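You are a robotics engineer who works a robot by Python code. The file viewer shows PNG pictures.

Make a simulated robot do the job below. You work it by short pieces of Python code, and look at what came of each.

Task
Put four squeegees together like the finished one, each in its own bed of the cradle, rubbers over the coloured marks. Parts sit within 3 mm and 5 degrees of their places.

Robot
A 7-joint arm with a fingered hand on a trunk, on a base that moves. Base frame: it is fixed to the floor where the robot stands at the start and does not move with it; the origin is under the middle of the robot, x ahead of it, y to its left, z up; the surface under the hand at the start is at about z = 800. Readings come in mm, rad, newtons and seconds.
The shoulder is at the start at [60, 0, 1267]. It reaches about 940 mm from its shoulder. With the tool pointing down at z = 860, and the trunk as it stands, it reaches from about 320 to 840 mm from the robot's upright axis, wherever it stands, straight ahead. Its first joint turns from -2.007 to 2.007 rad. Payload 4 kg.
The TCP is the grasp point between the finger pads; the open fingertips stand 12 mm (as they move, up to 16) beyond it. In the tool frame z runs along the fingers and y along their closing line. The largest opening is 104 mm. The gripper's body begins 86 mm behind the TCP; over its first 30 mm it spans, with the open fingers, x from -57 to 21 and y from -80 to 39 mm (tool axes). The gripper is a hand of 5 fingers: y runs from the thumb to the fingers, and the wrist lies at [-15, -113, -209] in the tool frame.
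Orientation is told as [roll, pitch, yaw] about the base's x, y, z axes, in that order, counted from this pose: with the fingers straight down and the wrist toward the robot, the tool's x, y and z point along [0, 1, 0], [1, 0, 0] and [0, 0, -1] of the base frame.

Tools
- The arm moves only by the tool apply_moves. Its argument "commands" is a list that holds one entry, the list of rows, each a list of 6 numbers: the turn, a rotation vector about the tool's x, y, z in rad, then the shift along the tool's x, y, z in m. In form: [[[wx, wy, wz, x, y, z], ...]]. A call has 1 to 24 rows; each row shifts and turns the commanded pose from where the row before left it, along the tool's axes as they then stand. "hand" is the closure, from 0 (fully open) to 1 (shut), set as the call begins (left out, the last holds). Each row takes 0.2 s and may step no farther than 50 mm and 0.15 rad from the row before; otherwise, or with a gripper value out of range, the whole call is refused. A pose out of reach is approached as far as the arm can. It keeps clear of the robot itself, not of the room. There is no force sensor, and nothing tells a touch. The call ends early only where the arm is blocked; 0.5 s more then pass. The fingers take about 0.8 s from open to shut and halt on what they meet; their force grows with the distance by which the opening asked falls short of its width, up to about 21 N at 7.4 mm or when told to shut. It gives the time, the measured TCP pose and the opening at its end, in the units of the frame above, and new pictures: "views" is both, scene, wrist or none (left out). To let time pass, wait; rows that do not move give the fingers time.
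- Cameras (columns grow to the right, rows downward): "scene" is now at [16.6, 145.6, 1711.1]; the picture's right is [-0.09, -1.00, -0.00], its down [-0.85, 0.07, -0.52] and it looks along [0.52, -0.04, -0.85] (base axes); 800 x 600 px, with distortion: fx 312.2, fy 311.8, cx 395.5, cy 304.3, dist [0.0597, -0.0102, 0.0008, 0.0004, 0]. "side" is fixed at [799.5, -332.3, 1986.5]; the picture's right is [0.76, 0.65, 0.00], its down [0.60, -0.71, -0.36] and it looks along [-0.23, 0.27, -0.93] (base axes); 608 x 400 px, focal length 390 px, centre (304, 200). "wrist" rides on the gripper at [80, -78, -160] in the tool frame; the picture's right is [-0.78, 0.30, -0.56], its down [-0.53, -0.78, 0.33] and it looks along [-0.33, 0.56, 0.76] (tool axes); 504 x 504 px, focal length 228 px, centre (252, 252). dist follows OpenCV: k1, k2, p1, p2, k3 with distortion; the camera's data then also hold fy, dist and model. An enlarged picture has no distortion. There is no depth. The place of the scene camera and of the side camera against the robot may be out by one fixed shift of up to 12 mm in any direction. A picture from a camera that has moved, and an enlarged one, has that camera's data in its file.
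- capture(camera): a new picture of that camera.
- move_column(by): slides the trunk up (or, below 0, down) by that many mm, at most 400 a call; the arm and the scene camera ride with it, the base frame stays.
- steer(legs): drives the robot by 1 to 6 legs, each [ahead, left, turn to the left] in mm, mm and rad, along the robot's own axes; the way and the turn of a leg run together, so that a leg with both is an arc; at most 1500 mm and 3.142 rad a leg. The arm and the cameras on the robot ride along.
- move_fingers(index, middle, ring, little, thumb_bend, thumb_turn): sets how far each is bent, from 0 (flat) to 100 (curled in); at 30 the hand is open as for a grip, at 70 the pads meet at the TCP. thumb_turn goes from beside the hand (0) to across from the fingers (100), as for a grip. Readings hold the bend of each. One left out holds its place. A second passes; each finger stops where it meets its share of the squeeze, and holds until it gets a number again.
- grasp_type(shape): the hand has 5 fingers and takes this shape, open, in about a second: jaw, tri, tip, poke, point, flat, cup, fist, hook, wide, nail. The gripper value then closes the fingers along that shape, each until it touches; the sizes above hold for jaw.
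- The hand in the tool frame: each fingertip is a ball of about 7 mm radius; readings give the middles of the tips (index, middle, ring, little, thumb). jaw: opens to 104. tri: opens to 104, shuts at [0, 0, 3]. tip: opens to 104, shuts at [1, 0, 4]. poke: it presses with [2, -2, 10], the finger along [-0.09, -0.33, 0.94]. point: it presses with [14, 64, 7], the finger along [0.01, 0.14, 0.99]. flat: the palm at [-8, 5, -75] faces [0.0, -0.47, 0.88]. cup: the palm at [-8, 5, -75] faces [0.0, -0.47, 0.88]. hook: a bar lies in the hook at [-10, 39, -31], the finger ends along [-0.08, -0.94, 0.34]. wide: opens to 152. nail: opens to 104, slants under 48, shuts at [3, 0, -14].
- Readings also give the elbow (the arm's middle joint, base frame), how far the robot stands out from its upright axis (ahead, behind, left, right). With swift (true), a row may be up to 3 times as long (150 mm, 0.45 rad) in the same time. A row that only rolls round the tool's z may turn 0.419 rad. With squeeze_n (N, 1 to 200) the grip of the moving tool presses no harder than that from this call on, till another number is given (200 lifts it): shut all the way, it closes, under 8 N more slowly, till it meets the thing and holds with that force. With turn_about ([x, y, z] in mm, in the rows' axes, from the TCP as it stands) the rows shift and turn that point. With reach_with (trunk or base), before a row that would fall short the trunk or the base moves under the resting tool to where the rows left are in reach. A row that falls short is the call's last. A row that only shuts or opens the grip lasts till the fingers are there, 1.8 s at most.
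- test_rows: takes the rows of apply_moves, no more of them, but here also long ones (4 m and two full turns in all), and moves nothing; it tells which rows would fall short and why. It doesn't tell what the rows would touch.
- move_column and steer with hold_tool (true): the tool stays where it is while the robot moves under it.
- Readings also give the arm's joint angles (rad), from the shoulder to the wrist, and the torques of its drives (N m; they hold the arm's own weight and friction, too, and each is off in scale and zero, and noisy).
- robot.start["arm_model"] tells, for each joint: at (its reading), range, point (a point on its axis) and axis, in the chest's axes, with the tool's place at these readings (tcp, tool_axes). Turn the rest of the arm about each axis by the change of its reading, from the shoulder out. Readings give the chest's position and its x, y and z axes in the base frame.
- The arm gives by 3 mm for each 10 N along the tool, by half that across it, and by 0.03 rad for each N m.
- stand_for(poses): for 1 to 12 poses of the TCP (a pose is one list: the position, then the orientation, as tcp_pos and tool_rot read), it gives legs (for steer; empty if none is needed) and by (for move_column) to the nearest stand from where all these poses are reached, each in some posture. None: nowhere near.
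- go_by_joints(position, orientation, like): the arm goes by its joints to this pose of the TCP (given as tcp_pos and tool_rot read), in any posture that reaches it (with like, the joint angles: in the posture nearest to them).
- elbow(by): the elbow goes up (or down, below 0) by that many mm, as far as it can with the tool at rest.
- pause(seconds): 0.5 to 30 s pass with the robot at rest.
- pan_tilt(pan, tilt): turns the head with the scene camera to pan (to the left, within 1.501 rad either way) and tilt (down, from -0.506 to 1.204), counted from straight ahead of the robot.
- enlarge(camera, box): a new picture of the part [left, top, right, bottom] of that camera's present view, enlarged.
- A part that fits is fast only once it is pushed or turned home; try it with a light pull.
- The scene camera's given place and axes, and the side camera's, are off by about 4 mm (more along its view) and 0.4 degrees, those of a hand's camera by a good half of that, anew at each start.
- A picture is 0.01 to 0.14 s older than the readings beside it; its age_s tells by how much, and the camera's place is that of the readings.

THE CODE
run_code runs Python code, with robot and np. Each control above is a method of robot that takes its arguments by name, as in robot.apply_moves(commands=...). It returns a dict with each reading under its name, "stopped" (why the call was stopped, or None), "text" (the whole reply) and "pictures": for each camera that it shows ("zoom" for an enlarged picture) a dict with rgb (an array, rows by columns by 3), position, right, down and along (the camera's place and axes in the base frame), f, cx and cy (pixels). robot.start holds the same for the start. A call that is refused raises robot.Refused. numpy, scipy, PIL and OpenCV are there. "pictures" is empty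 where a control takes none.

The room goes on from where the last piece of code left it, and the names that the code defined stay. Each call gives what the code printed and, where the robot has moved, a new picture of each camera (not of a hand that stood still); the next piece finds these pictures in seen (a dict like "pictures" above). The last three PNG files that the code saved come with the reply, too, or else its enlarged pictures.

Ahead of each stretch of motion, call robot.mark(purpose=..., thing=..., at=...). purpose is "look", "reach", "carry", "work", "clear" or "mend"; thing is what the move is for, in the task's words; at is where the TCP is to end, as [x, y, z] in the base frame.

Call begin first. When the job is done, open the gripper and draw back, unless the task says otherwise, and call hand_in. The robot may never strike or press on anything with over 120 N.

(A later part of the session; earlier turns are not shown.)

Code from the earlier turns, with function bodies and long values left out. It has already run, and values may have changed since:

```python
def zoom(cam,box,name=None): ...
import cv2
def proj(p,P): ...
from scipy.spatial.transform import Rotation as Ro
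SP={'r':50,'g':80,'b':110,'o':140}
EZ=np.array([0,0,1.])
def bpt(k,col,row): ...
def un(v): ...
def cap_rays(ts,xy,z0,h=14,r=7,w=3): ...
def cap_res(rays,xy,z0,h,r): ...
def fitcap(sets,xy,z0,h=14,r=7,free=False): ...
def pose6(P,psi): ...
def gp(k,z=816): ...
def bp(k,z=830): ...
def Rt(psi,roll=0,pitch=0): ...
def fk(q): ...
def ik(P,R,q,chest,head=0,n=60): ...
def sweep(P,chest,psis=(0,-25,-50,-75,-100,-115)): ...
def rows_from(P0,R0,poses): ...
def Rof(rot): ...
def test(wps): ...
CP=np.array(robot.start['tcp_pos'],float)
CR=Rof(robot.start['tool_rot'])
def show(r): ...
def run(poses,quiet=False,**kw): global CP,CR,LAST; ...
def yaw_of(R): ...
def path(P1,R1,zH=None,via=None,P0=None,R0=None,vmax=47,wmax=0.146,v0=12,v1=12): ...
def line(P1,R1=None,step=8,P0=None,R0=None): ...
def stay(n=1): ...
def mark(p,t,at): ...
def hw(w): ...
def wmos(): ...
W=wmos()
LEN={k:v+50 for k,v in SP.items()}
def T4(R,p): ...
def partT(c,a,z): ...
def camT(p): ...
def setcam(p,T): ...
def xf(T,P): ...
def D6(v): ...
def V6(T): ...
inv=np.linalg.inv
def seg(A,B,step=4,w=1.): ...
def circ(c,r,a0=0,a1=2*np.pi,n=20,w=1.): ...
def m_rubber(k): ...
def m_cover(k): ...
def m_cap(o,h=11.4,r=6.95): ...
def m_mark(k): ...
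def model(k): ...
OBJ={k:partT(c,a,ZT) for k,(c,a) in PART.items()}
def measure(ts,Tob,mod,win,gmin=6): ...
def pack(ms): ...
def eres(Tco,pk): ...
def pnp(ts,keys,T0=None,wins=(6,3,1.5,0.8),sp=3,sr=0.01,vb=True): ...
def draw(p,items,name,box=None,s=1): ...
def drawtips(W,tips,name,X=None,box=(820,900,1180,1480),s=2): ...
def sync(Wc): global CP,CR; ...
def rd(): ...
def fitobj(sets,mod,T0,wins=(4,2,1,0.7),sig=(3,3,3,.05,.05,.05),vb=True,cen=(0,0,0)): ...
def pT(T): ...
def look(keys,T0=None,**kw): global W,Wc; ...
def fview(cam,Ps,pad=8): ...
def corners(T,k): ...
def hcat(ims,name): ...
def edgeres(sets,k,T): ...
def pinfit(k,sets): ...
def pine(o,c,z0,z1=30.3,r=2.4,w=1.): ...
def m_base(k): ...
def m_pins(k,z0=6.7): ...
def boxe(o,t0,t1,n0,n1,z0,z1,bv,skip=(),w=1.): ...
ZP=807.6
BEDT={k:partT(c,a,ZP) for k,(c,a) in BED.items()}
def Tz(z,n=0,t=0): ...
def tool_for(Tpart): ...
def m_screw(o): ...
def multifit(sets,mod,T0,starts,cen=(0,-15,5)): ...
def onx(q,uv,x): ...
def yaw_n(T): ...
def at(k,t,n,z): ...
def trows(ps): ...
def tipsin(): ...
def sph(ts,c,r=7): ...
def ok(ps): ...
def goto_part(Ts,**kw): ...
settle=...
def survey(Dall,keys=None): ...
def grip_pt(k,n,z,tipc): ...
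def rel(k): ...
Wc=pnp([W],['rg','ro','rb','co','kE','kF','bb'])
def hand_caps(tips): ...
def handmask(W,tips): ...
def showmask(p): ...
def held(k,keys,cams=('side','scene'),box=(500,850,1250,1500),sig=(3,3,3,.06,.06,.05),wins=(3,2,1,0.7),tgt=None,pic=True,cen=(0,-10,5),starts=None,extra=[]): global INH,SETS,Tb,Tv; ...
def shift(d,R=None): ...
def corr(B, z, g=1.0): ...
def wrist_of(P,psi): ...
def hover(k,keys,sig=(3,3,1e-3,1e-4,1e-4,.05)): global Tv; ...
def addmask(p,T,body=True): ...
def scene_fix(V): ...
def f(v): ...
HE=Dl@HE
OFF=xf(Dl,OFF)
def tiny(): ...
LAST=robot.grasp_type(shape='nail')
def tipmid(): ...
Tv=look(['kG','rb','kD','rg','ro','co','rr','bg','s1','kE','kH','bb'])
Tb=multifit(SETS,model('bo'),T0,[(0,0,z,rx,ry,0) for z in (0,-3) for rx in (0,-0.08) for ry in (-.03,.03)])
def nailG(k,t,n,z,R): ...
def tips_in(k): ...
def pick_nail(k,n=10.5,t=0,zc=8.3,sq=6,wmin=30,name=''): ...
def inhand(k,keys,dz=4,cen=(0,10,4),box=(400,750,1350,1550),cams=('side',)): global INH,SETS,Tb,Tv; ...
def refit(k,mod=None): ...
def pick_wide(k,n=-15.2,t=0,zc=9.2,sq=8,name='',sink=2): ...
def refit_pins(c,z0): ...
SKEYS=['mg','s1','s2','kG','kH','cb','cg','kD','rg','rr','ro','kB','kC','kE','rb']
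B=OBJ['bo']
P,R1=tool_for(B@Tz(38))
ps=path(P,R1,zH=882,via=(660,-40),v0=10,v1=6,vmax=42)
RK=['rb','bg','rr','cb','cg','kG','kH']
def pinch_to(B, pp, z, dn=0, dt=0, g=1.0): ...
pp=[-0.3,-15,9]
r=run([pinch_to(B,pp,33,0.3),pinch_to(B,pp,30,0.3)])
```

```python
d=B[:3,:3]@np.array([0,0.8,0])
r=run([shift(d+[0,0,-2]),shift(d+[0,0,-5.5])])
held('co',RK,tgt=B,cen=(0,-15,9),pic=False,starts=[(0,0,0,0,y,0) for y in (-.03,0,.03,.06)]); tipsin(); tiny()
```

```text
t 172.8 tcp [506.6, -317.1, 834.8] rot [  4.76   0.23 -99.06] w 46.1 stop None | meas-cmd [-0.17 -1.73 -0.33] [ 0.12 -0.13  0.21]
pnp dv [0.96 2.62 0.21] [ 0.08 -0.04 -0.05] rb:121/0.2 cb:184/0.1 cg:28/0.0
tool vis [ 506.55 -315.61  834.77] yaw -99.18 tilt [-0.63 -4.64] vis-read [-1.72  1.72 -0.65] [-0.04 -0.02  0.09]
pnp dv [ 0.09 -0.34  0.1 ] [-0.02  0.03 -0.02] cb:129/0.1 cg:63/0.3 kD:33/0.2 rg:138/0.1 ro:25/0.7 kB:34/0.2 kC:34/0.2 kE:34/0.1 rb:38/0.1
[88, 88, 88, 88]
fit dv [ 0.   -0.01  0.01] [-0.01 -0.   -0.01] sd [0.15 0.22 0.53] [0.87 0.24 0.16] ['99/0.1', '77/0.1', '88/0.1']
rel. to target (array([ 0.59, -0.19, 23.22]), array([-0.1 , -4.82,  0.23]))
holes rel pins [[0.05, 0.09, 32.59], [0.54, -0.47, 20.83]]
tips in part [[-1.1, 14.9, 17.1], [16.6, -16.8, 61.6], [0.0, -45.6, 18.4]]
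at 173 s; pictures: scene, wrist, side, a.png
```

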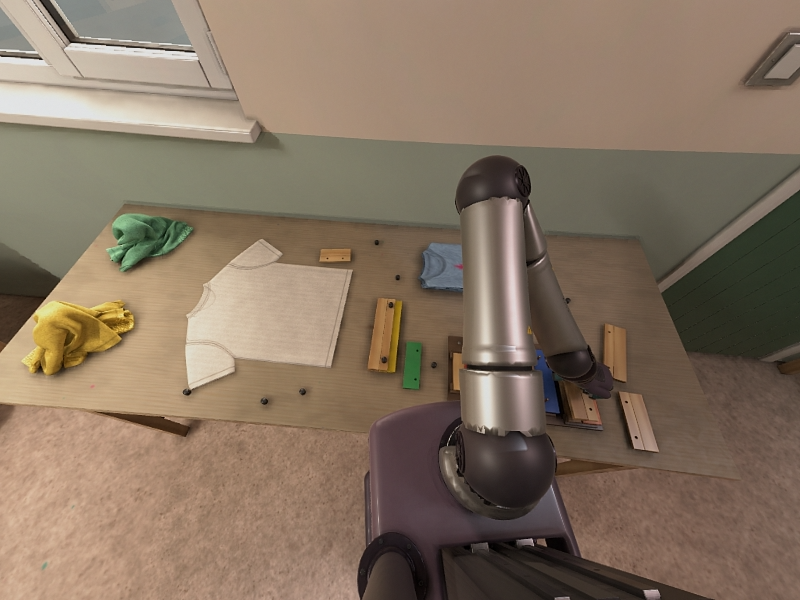

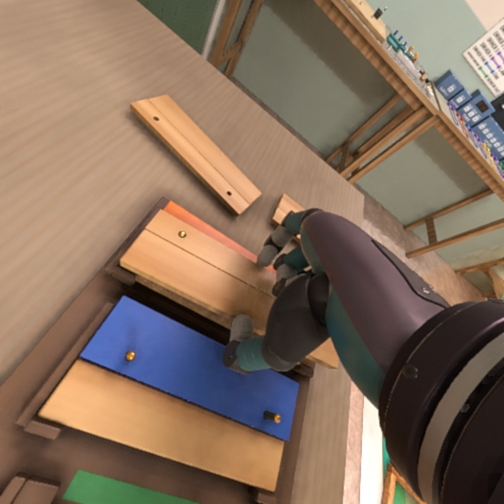

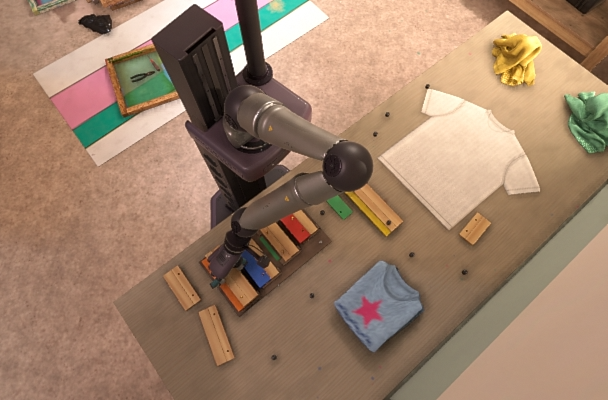

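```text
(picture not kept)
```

```python
r=run([shift([0,0,-3]),shift([0,0,-6.5])])
held('co',RK,tgt=B,cen=(0,-15,9),pic=False,starts=[(0,0,0,0,y,0) for y in (-.03,0,.03,.06)]); tipsin(); tiny()
```

```text
t 173.6 tcp [505.6, -317.3, 829.6] rot [  4.58   0.17 -99.01] w 46.1 stop None | meas-cmd [-0.95 -1.69  1.33] [0.07 0.09 0.17]
pnp dv [-0.08  2.6  -0.81] [0.12 0.01 0.  ] rb:121/0.3 cb:182/0.1 cg:29/0.0
tool vis [ 505.98 -314.83  829.64] yaw -99.25 tilt [-0.64 -4.59] vis-read [-0.53  2.23 -0.25] [-0.11 -0.01  0.05]
pnp dv [ 0.08 -0.57  0.09] [-0.04  0.03 -0.01] kH:7/0.1 cb:133/0.1 cg:64/0.3 kD:34/0.1 rg:138/0.1 ro:22/0.6 kB:34/0.2 kC:34/0.2 kE:34/0.1 rb:41/0.1
[88, 88, 88, 88]
fit dv [ 0.01 -0.01  0.03] [-0.04 -0.01 -0.01] sd [0.13 0.24 0.53] [0.86 0.32 0.19] ['95/0.1', '77/0.0', '94/0.1']
rel. to target (array([ 0.73, -0.85, 18.14]), array([ 0.06, -1.48,  0.04]))
holes rel pins [[0.62, -0.81, 23.44], [0.66, -0.9, 19.83]]
tips in part [[-1.6, 14.9, 16.9], [13.5, -16.6, 62.5], [-0.4, -45.6, 18.4]]
at 174 s; pictures: scene, wrist, side, a.png
```

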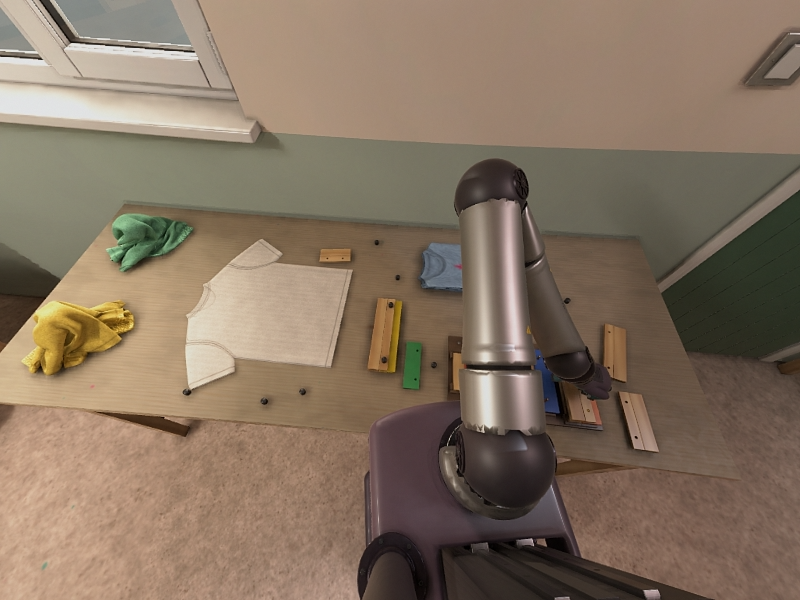

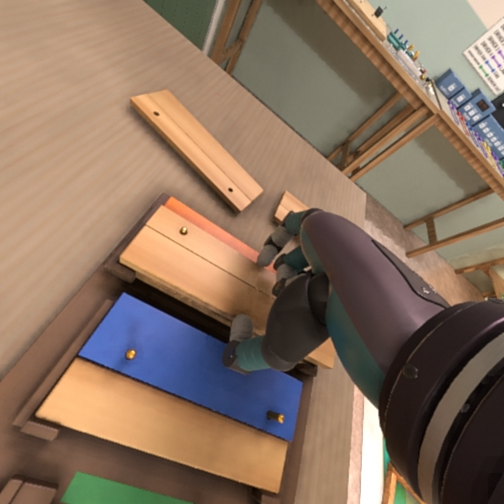

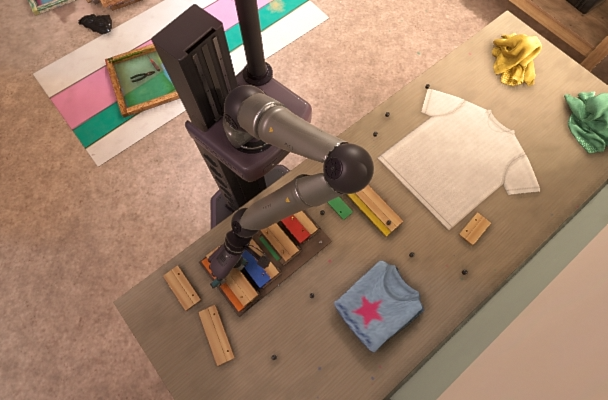

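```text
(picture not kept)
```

```python
d=B[:3,:3]@np.array([-0.2,0.4,0])
r=run([shift(d+[0,0,-3.5]),shift(d+[0,0,-7.3])]); print(r['fingertips'][::4])
mark('clear','cover of the orange squeegee',CP+[0,0,40])
r=run([shift([0,0,0.5])],hand=hw(55)); OBJ['co']=OBJ['bo']@Tz(10.6)
R=Rt(-100.3); G=np.r_[OBJ['kD'][:2,3],794.5]-R@np.array([2.5,0,0])
mark('reach','cap',G)
ps=path(G+[0,0,24],R,zH=885,v0=10,v1=6); print(len(ps))
if ok(ps+line(G,R,30,*ps[-1])):
    r=run(ps[:2],quiet=True); r=run(ps[2:],hand=hw(25)); print(r['fingertips'][::4],r['joint angles'],r['elbow'])
    Tv=look(['rg','kD','rr','rb','bg','s1','kG','kH','cb','kE']); sync(Wc)
    T=fitobj([Wc],m_cap,OBJ['kD'],wins=(2,1,.7),sig=(3,3,1e-3,1e-4,1e-4,1e-4)); print(tips_in('kD'))
    ims=settle('co'); hcat([cv2.resize(i,None,fx=.7,fy=.7) for i in ims]+[drawtips(W,np.array(LAST['fingertips'])+OFF,None,box=(750,900,1200,1450),s=1.2)],'a.png')
```

```text
t 174.2 tcp [506.9, -317.2, 821.6] rot [  4.58   0.17 -99.01] w 46.1 stop None | meas-cmd [ 0.79 -1.94 -0.74] [0.07 0.04 0.24]
[[1.4, 30.3, -12.9], [1.4, -30.2, -14.3]]
t 175.4 tcp [507.3, -315.6, 823.2] rot [  4.64  -0.23 -99.12] w 55.6 stop None | meas-cmd [ 1.19 -0.34  0.36] [-0.34  0.04  0.13]
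11
t 179.5 tcp [578.2, 19.1, 818.1] rot [  -0.06    0.06 -100.1 ] w 25.0 stop None | meas-cmd [-1.05  1.55 -0.4 ] [0.07 0.05 0.2 ]
[[2.0, 20.3, -13.6], [2.0, -19.6, -15.1]] [-1.084, 1.082, -0.628, 2.206, 0.253, 0.469, 2.112] [472.2, 276.0, 1323.9]
pnp dv [ 1.57  3.47 -0.23] [ 0.11 -0.18 -0.11] rg:99/0.2 kD:30/0.9 rr:63/0.3 rb:170/0.2 bg:106/0.4 s1:24/0.7 kG:34/0.9 cb:185/0.1
tool vis [579.67  20.35 817.63] yaw -100.31 tilt [-0.    0.04] vis-read [-1.99  2.6  -0.31] [ 0.03 -0.11  0.2 ]
fit dv [ 0.19  0.21 -0.  ] [-0. -0. -0.] sd [0.1 0.1 0. ] [0.01 0.01 0.01] ['31/0.1']
[[ -3.4  -17.53  31.43]
 [  3.74  21.73  32.92]]
pnp dv [ 0.24 -0.65  0.09] [-0.04  0.03 -0.01] mg:68/0.2 s1:24/0.1 kG:34/0.1 kH:34/0.2 cb:198/0.1 cg:75/0.3 rr:52/0.2 ro:113/1.1 kB:34/0.1 kC:19/0.2 kE:34/0.1 rb:182/0.1
fit dv [-0.38 -0.78  0.55] [0.76 0.04 0.14] sd [0.15 0.17 0.24] [0.9  0.22 0.1 ] ['161/0.1', '207/0.1']
co rel (array([ 0.33, -0.47, 11.15]), array([0.76, 0.04, 0.17]))
co flat (array([ 0.27, -0.38, 10.6 ]), array([-0.  ,  0.  ,  0.17]))
at 179 s; pictures: scene, wrist, side, a.png
```

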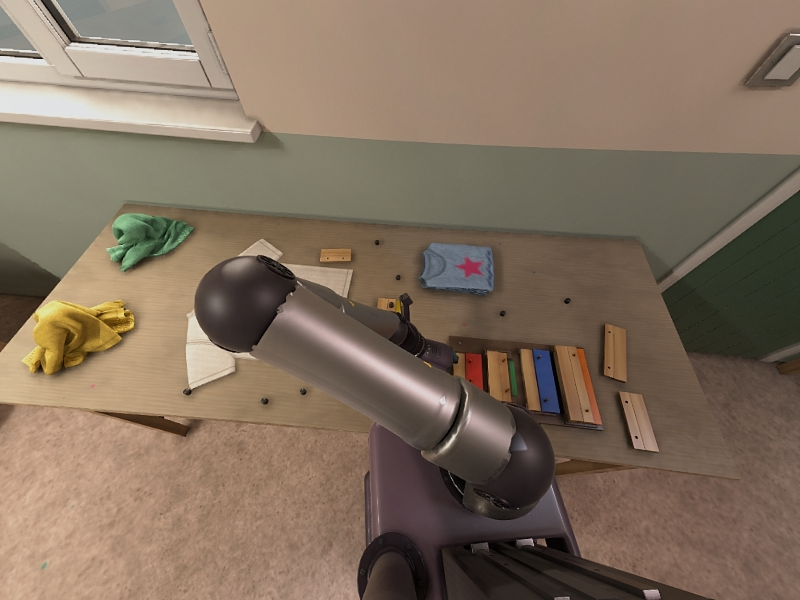

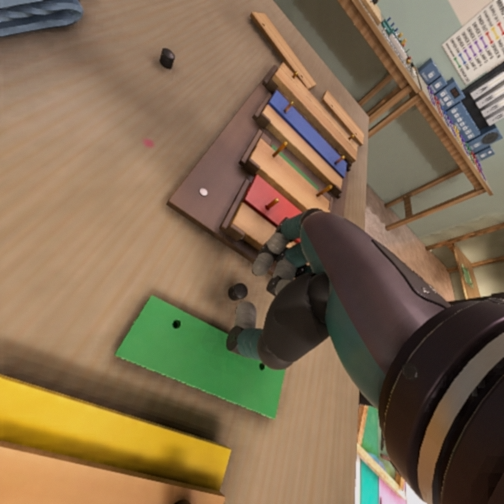

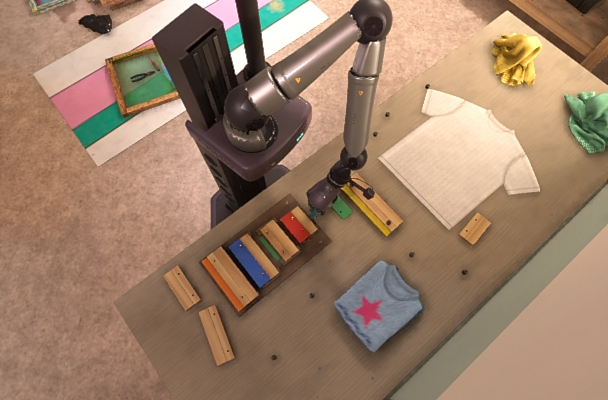

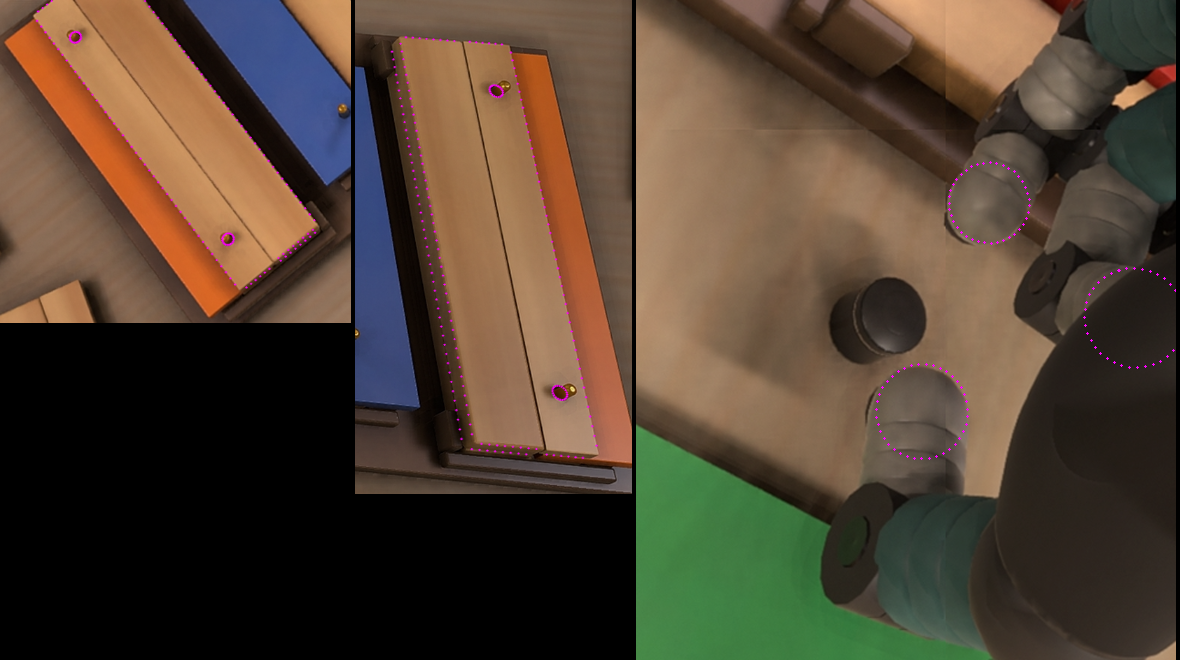

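```python
OBJ['co'][2,3]=ZP+11.0; OBJ['kD']=T
PC=np.array([3.1,0.6,-14.3])
def pick_cap(k,zc=9.2,sq=8):
    global G
    d=OBJ[k][:3,3]+[0,0,zc]-xf(Tv,PC); G=CP+d; R=CR; h=-d[2]
    r=run([(G+[0,0,max(h-7,14)],R),(G+[0,0,8],R),(G+[0,0,3],R),(G,R)]); print(r['fingertips'][::4])
    r=run(stay(),hand=1,squeeze_n=sq); print(r['fingertips'][::4])
pick_cap('kD')
Tv=look(['rg','rr','rb','bg','s1','kG','kH','cb','kE']); sync(Wc); print('pinch rel cap',xf(inv(OBJ['kD'])@Tv,PC))
z6=zoom('wrist',[222,252,292,322]); D=fview('side',[OBJ['kD'][:3,3]])
hcat([z6['rgb'],draw(D[0],[(OBJ['kD'],m_cap)],None,s=4)],'a.png')
```

```text
t 180.8 tcp [578.2, 15.1, 796.7] rot [  -0.17   -0.17 -100.15] w 24.8 stop None | meas-cmd [-0.74 -3.36  2.  ] [-0.13  0.16  0.15]
[[2.4, 20.3, -14.1], [2.0, -19.6, -15.1]]
t 182.3 tcp [577.3, 14.0, 794.7] rot [  -0.17    0.06 -100.1 ] w 10.3 stop None | meas-cmd [-1.64 -4.46 -0.  ] [0.09 0.12 0.21]
[[4.0, 10.0, -14.7], [3.6, -13.2, -16.6]]
pnp dv [-0.02  2.16 -0.5 ] [ 0.04 -0.17 -0.14] rg:103/0.3 rr:60/0.3 rb:154/0.4 bg:136/0.4 s1:24/0.8 kG:34/1.0 cb:160/0.1
tool vis [578.75  16.54 795.45] yaw -100.29 tilt [0.1  0.03] vis-read [-0.18  2.07 -0.58] [ 0.1  -0.08  0.19]
pinch rel cap [-0.2  -1.94  9.94]
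at 182 s; pictures: scene, wrist, side, a.png
```

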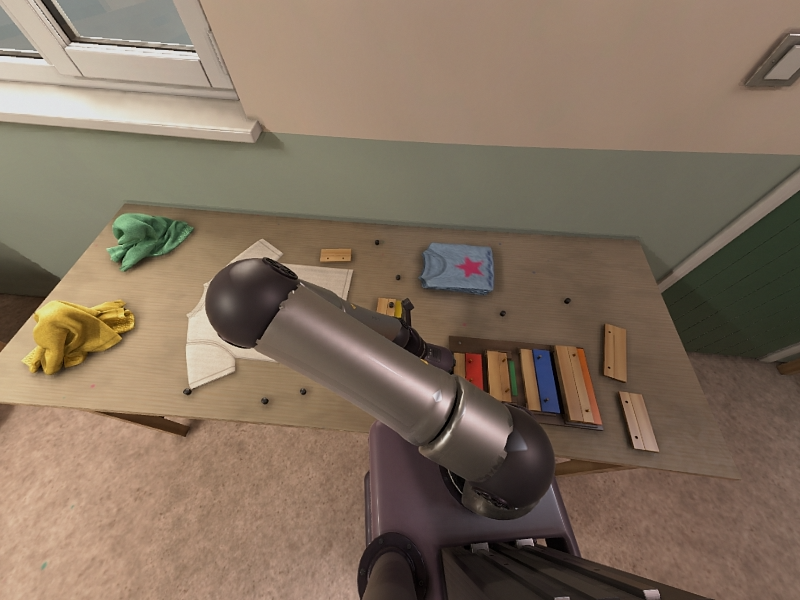

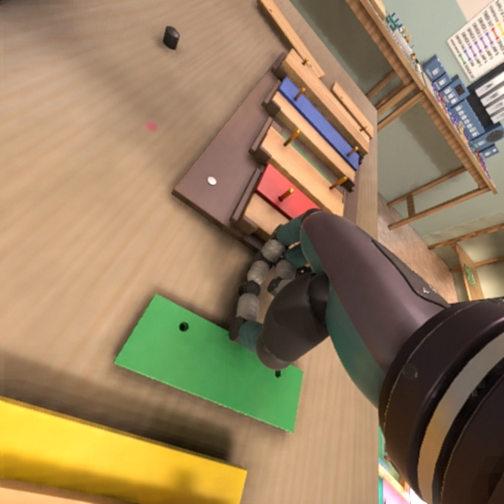

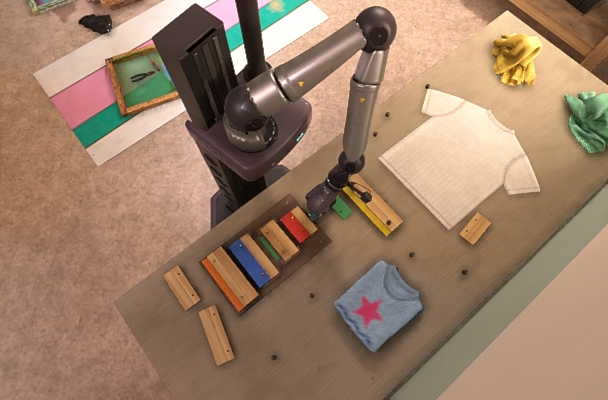

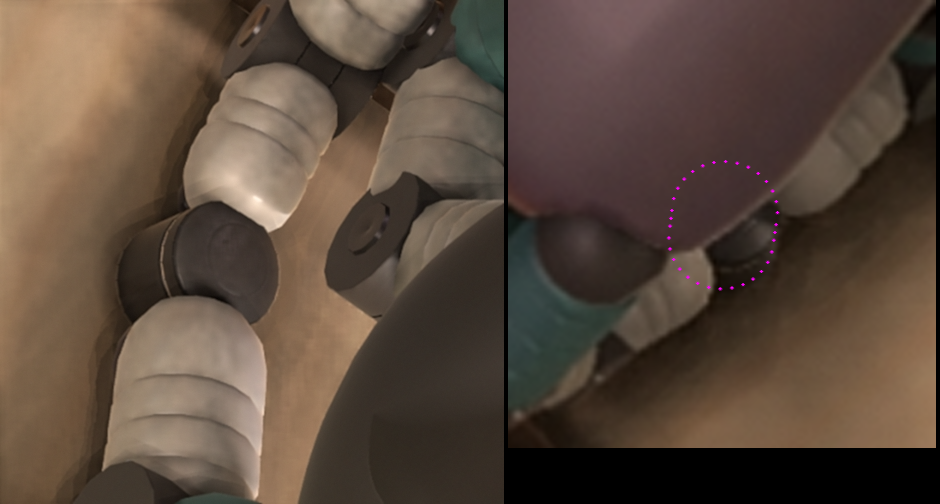

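```python
import inspect
print({k:pT(v) for k,v in OBJ.items()}); print(SKEYS)
from PIL import Image
a=robot.capture(camera='scene')['pictures']['scene']['rgb']; b=robot.capture(camera='side')['pictures']['side']['rgb']; c=robot.capture(camera='wrist')['pictures']['wrist']['rgb']
Image.fromarray(a).resize((1200,900),Image.LANCZOS).save('a.png');Image.fromarray(b).resize((1216,800),Image.LANCZOS).save('b.png');Image.fromarray(c).resize((1008,1008),Image.LANCZOS).save('c.png')
```

```text
{'br': (array([551.4 , -68.94, 807.6 ]), array([ -0.  ,   0.  , 169.67])), 'bg': (array([ 535.18, -156.42,  807.6 ]), array([ -0.  ,   0.  , 169.68])), 'bb': (array([ 519.65, -244.05,  807.6 ]), array([ -0.  ,   0.  , 169.67])), 'bo': (array([ 502.99, -331.21,  807.6 ]), array([ -0.  ,   0.  , 169.72])), 'rr': (array([551.56, -68.81, 814.8 ]), array([ -0.  ,  -0.  , 169.68])), 'rg': (array([586.23,  63.69, 799.8 ]), array([  0.  ,   0.  , -10.27])), 'rb': (array([ 519.11, -243.54,  814.8 ]), array([ -0.  ,   0.  , 169.61])), 'ro': (array([ 502.9, -331.8,  814.8]), array([ -0.  ,   0.  , 169.69])), 'cr': (array([969.75, 287.12, 799.8 ]), array([ 0.  ,  0.  , 86.58])), 'cg': (array([ 413.87, -424.39,  799.8 ]), array([  0.  ,   0.  , -11.92])), 'cb': (array([ 589.57, -453.41,  799.8 ]), array([  0. ,   0. , -25.2])), 'co': (array([ 503.55, -330.61,  818.6 ]), array([ -0.  ,   0.  , 169.86])), 'kA': (array([566.26, 645.74, 799.8 ]), array([0., 0., 0.])), 'kB': (array([524.73, 453.1 , 799.8 ]), array([0., 0., 0.])), 'kC': (array([539.6 , 360.77, 799.8 ]), array([0., 0., 0.])), 'kD': (array([581.9 ,  17.31, 799.8 ]), array([-0., -0., -0.])), 'kE': (array([879.52,  88.79, 799.8 ]), array([0., 0., 0.])), 'kF': (array([1032.85,  147.52,  799.8 ]), array([0., 0., 0.])), 'kG': (array([ 723.09, -205.28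,  799.8 ]), array([0., 0., 0.])), 'kH': (array([ 750.37, -405.04,  799.8 ]), array([0., 0., 0.])), 'mr': (array([551.72, -68.21, 807.6 ]), array([  0.  ,  -0.  , 169.68])), 'mg': (array([ 535.68, -155.86,  807.6 ]), array([ -0.  ,  -0.  , 169.64])), 'mb': (array([ 519.64, -243.45,  807.6 ]), array([  0.  ,   0.  , 169.69])), 'mo': (array([ 503.71, -331.01,  807.6 ]), array([  0.  ,   0.  , 169.69])), 's1': (array([639.18, -61.73, 808.2 ]), array([0., 0., 0.])), 's2': (array([471.87, -31.29, 808.2 ]), array([0., 0., 0.])), 'ry': (array([679.66, 134.67, 806.6 ]), array([  0.  ,   0.  , 169.78]))}
['mg', 's1', 's2', 'kG', 'kH', 'cb', 'cg', 'kD', 'rg', 'rr', 'ro', 'kB', 'kC', 'kE', 'rb']
at 182 s; pictures: a.png, b.png, c.png
```

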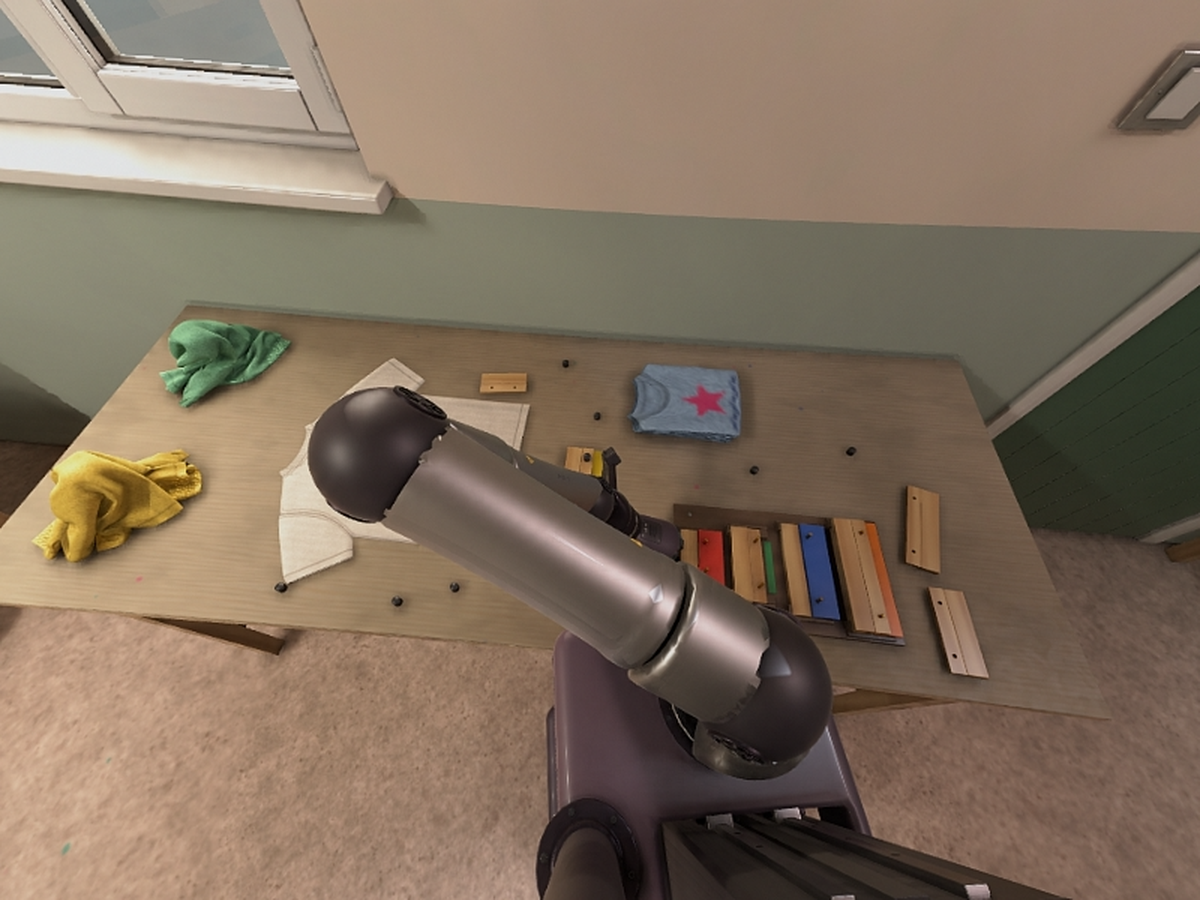

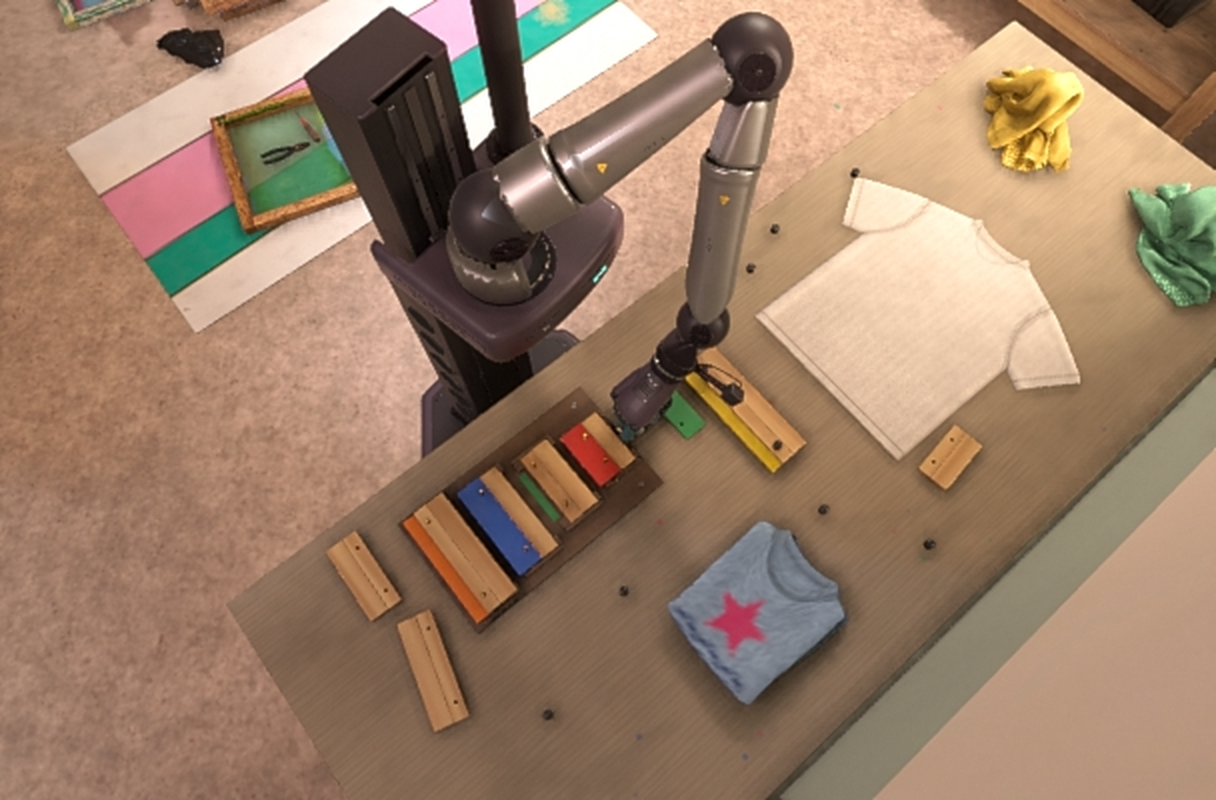

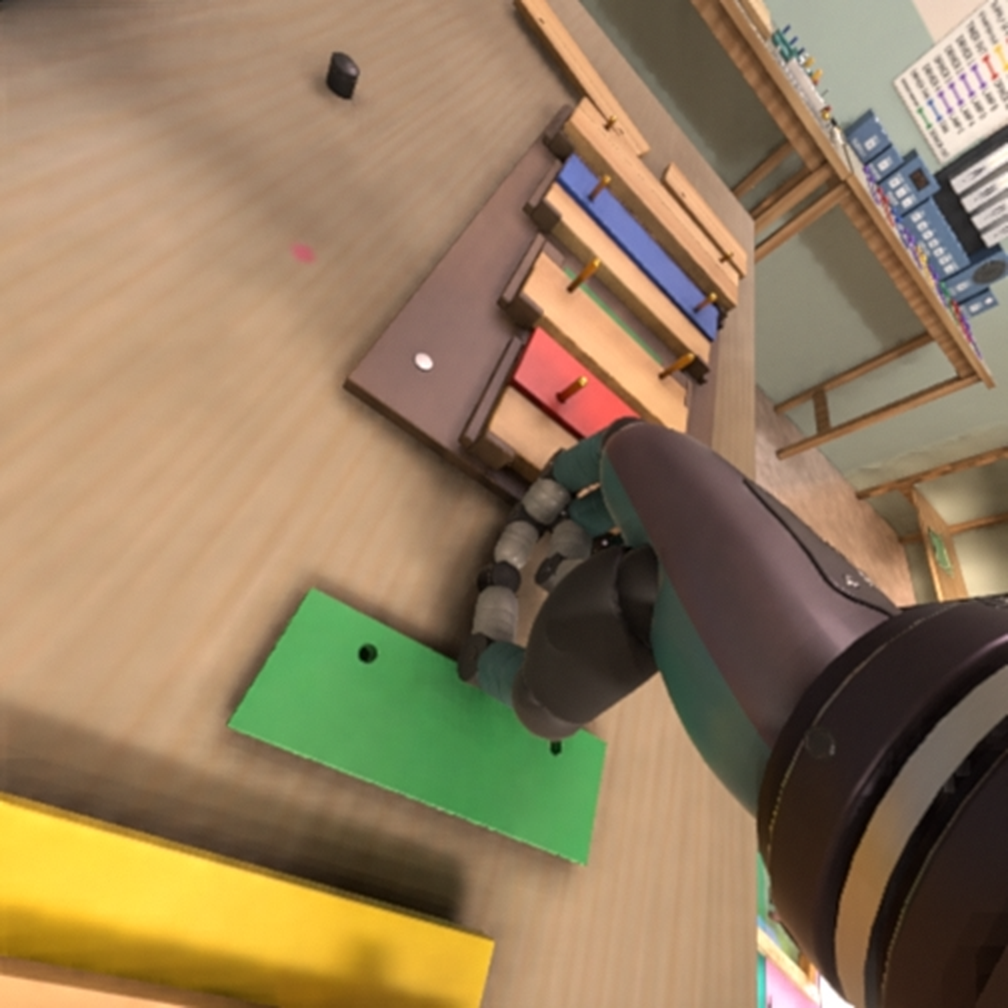

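```python
p=zoom('wrist',[215,245,299,329]); q=setcam(p,camT(Wc[0]))
T=fitobj([[q]],m_cap,OBJ['kD'],wins=(1.5,1,.6),sig=(3,3,1e-3,1e-4,1e-4,1e-4)); print(pT(T)); print('in tool',pT(inv(Tv)@T))
hcat([draw(q,[(T,m_cap)],None,box=(0,0,504,504),s=1.6),cv2.resize(q['rgb'],None,fx=1.6,fy=1.6,interpolation=cv2.INTER_CUBIC)],'a.png')
```

```text
fit dv [ 0.74 -0.09 -0.  ] [-0.  0.  0.] sd [0.1 0.1 0. ] [0.01 0.01 0.01] ['23/0.4']
(array([582.64,  17.22, 799.8 ]), array([-0.,  0.,  0.]))
in tool (array([ 3.7 , -1.37, -4.35]), array([179.9 ,   0.03, -10.29]))
at 182 s; pictures: a.png
```

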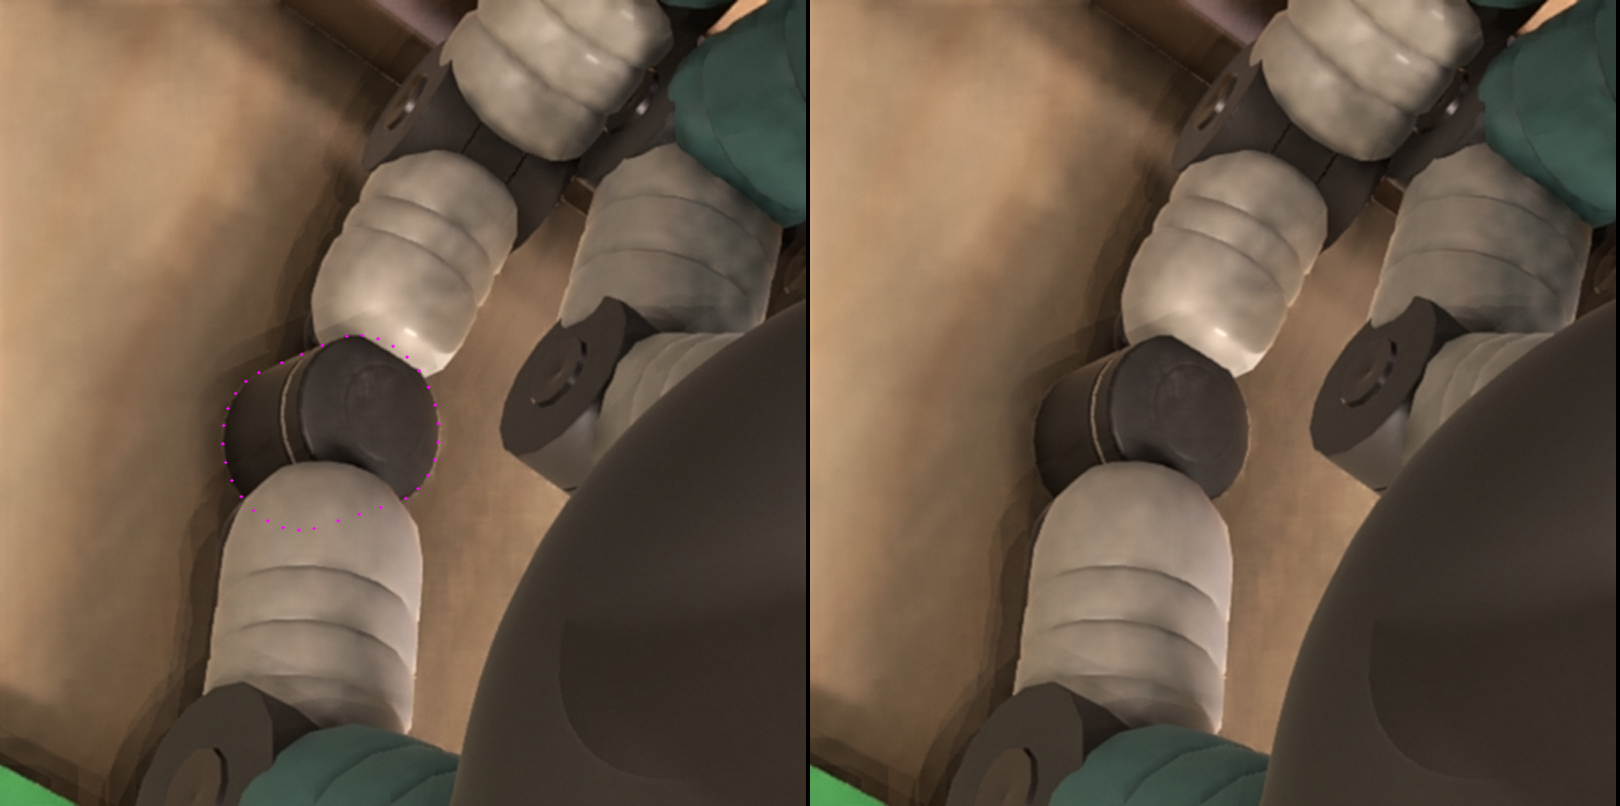

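```python
OBJ['kD']=T; INH=inv(Tv)@T
if 'kD' in SKEYS: SKEYS.remove('kD')
def pinT(c,s): T=OBJ['b'+c].copy(); T[:3,3]=xf(T,[s*SP[c]/2,0,0]); return T
def capto(B,z,R): return xf(B,[0,0,z])-R@INH[:3,3]
B=pinT('o',-1); R=Rt(-100.3); G=capto(B,37,R); print(G)
mark('carry','cap',capto(B,21.5,R))
r=run([(CP+[0,0,z],CR) for z in (6,14,24)])
if 9<r['gripper_width']<13:
    ps=path(G,R,zH=880,v0=14,v1=8)
    if ok(ps): r=run(ps); print(r['fingertips'][::4])
```

```text
[ 567.98 -344.39  840.25]
t 183.5 tcp [578.3, 15.9, 818.3] rot [  -0.17   -0.06 -100.1 ] w 7.3 stop None | meas-cmd [-0.45 -0.64 -1.15] [-0.12  0.15  0.19]
at 184 s; pictures: scene, wrist, side
```

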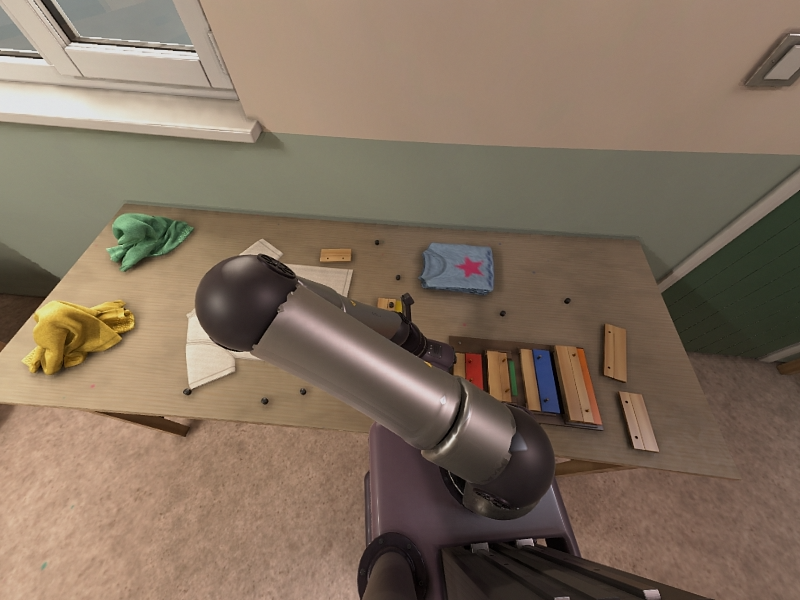

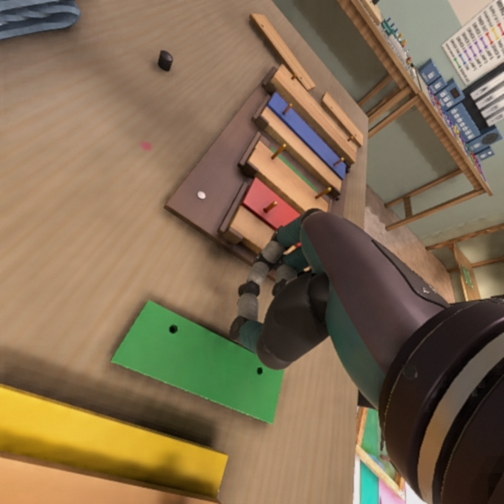

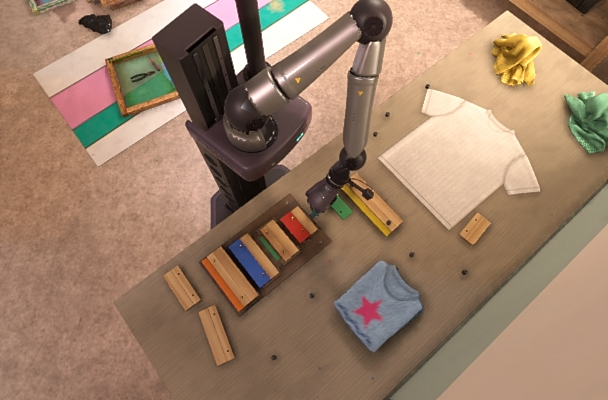

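```python
print(LAST['fingertips'],LAST['bend'])
p=zoom('wrist',[205,245,289,329]); 
V=fview('side',[CP]); 
hcat([cv2.resize(p['rgb'],None,fx=1.6,fy=1.6,interpolation=cv2.INTER_CUBIC),cv2.resize(V[0]['rgb'],None,fx=1.3,fy=1.3,interpolation=cv2.INTER_CUBIC)],'a.png')
```

```text
[[3.3, 10.6, -13.0], [-9.7, -2.9, -59.3], [-24.7, -4.9, -65.0], [-37.1, -6.2, -70.0], [3.0, -14.9, -15.2]] [74.0, 100.0, 100.0, 100.0, 50.0, 100.0]
at 184 s; pictures: a.png
```

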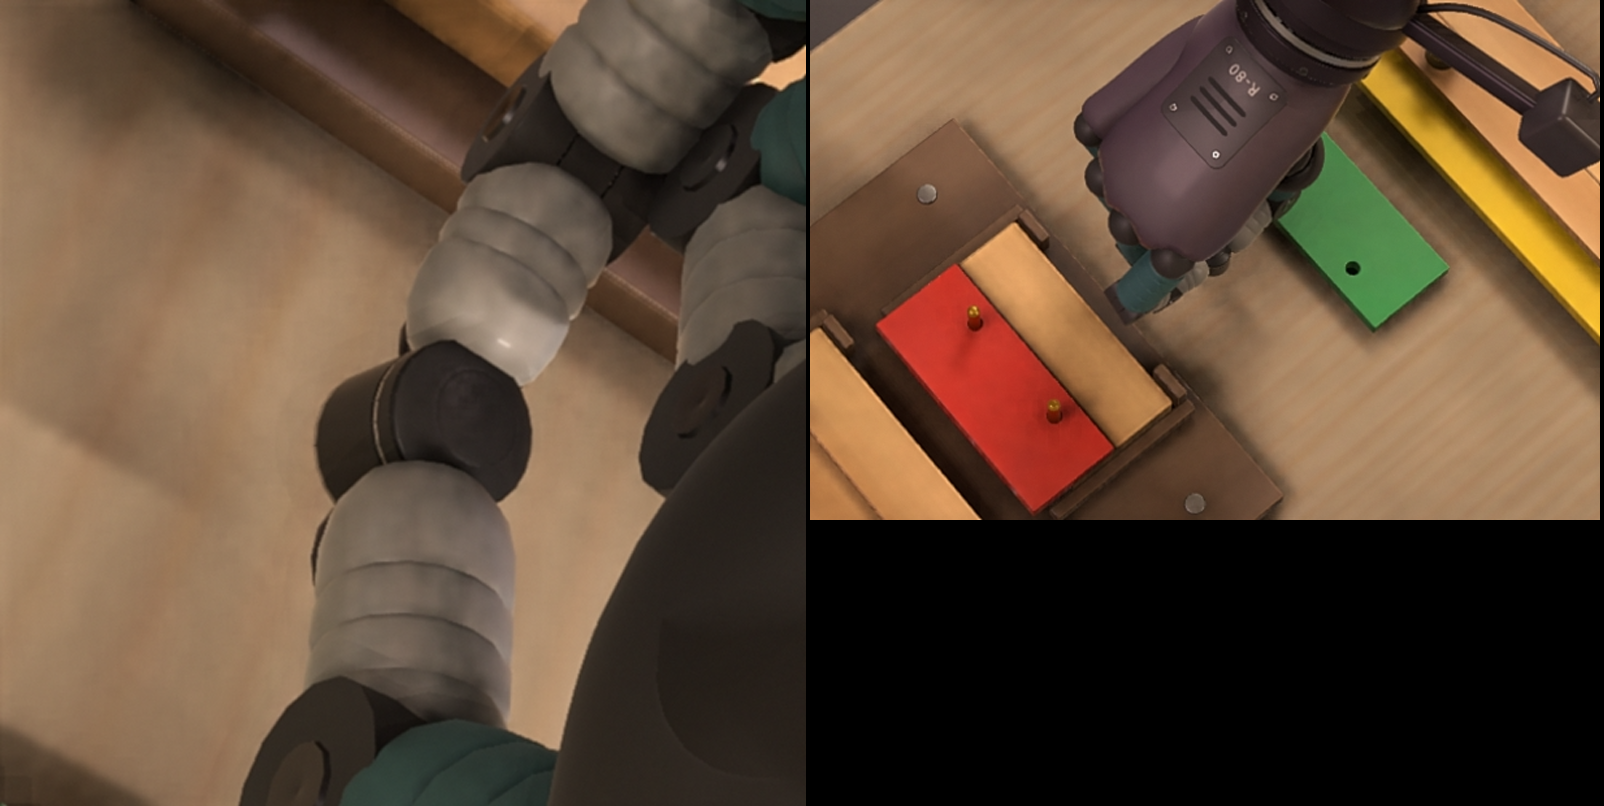

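```python
def capmask(q):
    # mask out the bright finger pads (and a margin), in a zoom of the wrist camera
    g=cv2.GaussianBlur(q['rgb'].astype(np.float32),(0,0),1.2); sat=(g[...,0]-g[...,2])/np.maximum(g[...,0],1)
    M=np.zeros(g.shape[:2],np.uint8); tips=np.array(LAST['fingertips'])[[0,4]]+OFF
    return M
def m_cap2(o,h=11.4,r=6.95):
    d=un(np.r_[-o[:2],0]); a=np.arctan2(d[1],d[0])
    S=circ([0,0,0],r,a+np.pi/2,a+1.5*np.pi,22)+circ([0,0,h],r,a-np.pi/2,a+np.pi/2,22); e=np.cross(EZ,d)
    for s in (1,-1): S+=seg(s*r*e+[0,0,1],s*r*e+[0,0,h-1],5)
    return S
def capfit(sig=(1,1,1,.08,.08,1e-4),wins=(1.5,1,.6,.4),pic=True):
    global INH,QC
    p=zoom('wrist',[205,245,289,329]); q=setcam(p,HE); q['mask']=np.zeros(q['rgb'].shape[:2],np.uint8)
    c=proj(q,xf(INH,[0,0,6]))
    for P,r in ((INH[:3,3]+[0,-11.5,-10],7.6),(INH[:3,3]+[-1,11.5,-11],6.6)):
        u=proj(q,P); cv2.circle(q['mask'],(int(u[0]),int(u[1])),int(r*q['f']/((P-q['position'])@q['along'])),255,-1)
    T=fitobj([[q]],m_cap2,INH,wins=wins,sig=sig,cen=(0,0,9)); QC=q
    ax=-T[:3,2]; print('cap in tool: bottom',T[:3,3],'top',xf(T,[0,0,13]),'lean x,y deg',np.degrees(ax[:2]))
    im=draw(dict(q,rgb=np.where(q['mask'][...,None]>0,q['rgb']//4*3,q['rgb'])),[(T,m_cap2)],None,box=(100,130,420,420),s=2.4)
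    if pic: hcat([im],'a.png')
    INH=T; return im
INH0=INH.copy(); im=capfit()
```

```text
fit dv [ 0.04  0.31 -0.33] [ 0.2   0.15 -0.  ] sd [0.89 0.65 1.21] [2.91 3.22 0.01] ['27/0.1']
cap in tool: bottom [ 3.65 -1.71 -4.02] top [  3.69  -1.69 -17.02] lean x,y deg [-0.14 -0.08]
at 184 s; pictures: a.png
```

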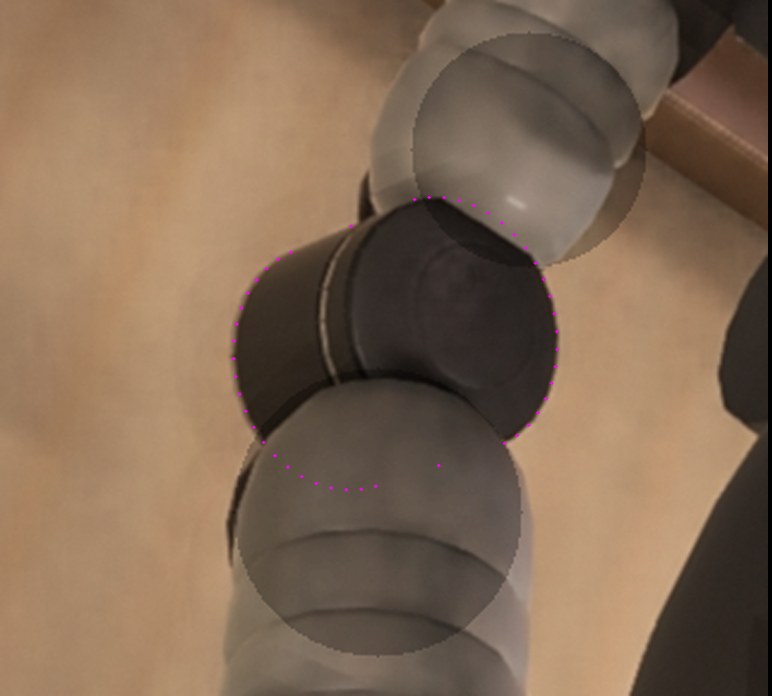

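```python
G=capto(B,37,R)
ps=path(G,R,zH=880,v0=14,v1=8)
if ok(ps):
    r=run(ps); print(r['fingertips'][::4])
    Tv=look(['co','ro','cb','cg','kH','rb']); sync(Wc); im=capfit(pic=False)
    print('cap rel pin',pT(inv(B)@Tv@INH))
    hcat([im,draw(Wc[0],[(OBJ['bo'],m_pins('o',21.5)),(OBJ['co'],model('co'))],None,box=(700,950,1250,1500),s=1.4)],'a.png')
```

```text
t 187.0 tcp [567.1, -347.9, 841.9] rot [  -0.17   -0.29 -100.1 ] w 7.3 stop None | meas-cmd [-0.87 -3.18  1.32] [-0.25  0.22  0.2 ]
[[3.3, 10.6, -13.0], [2.1, -13.2, -15.8]]
pnp dv [0.72 1.87 0.06] [ 0.22 -0.06 -0.13] co:149/0.1 ro:42/0.5 cb:154/0.1 kH:34/0.3 rb:144/0.3
tool vis [ 567.27 -346.46  841.53] yaw -100.27 tilt [-0.31  0.31] vis-read [-1.02  0.8  -0.18] [-0.1  -0.02  0.24]
fit dv [-0.47 -0.06 -0.64] [-1.95  2.46 -0.  ] sd [1.33 0.98 1.86] [3.29 3.94 0.01] ['26/0.1']
cap in tool: bottom [ 2.88 -1.19 -3.4 ] top [  3.38  -1.71 -16.38] lean x,y deg [-2.21  2.28]
cap rel pin (array([ 1.14,  2.33, 37.31]), array([  -2.17,    2.89, -169.76]))
at 187 s; pictures: scene, wrist, side, a.png
```

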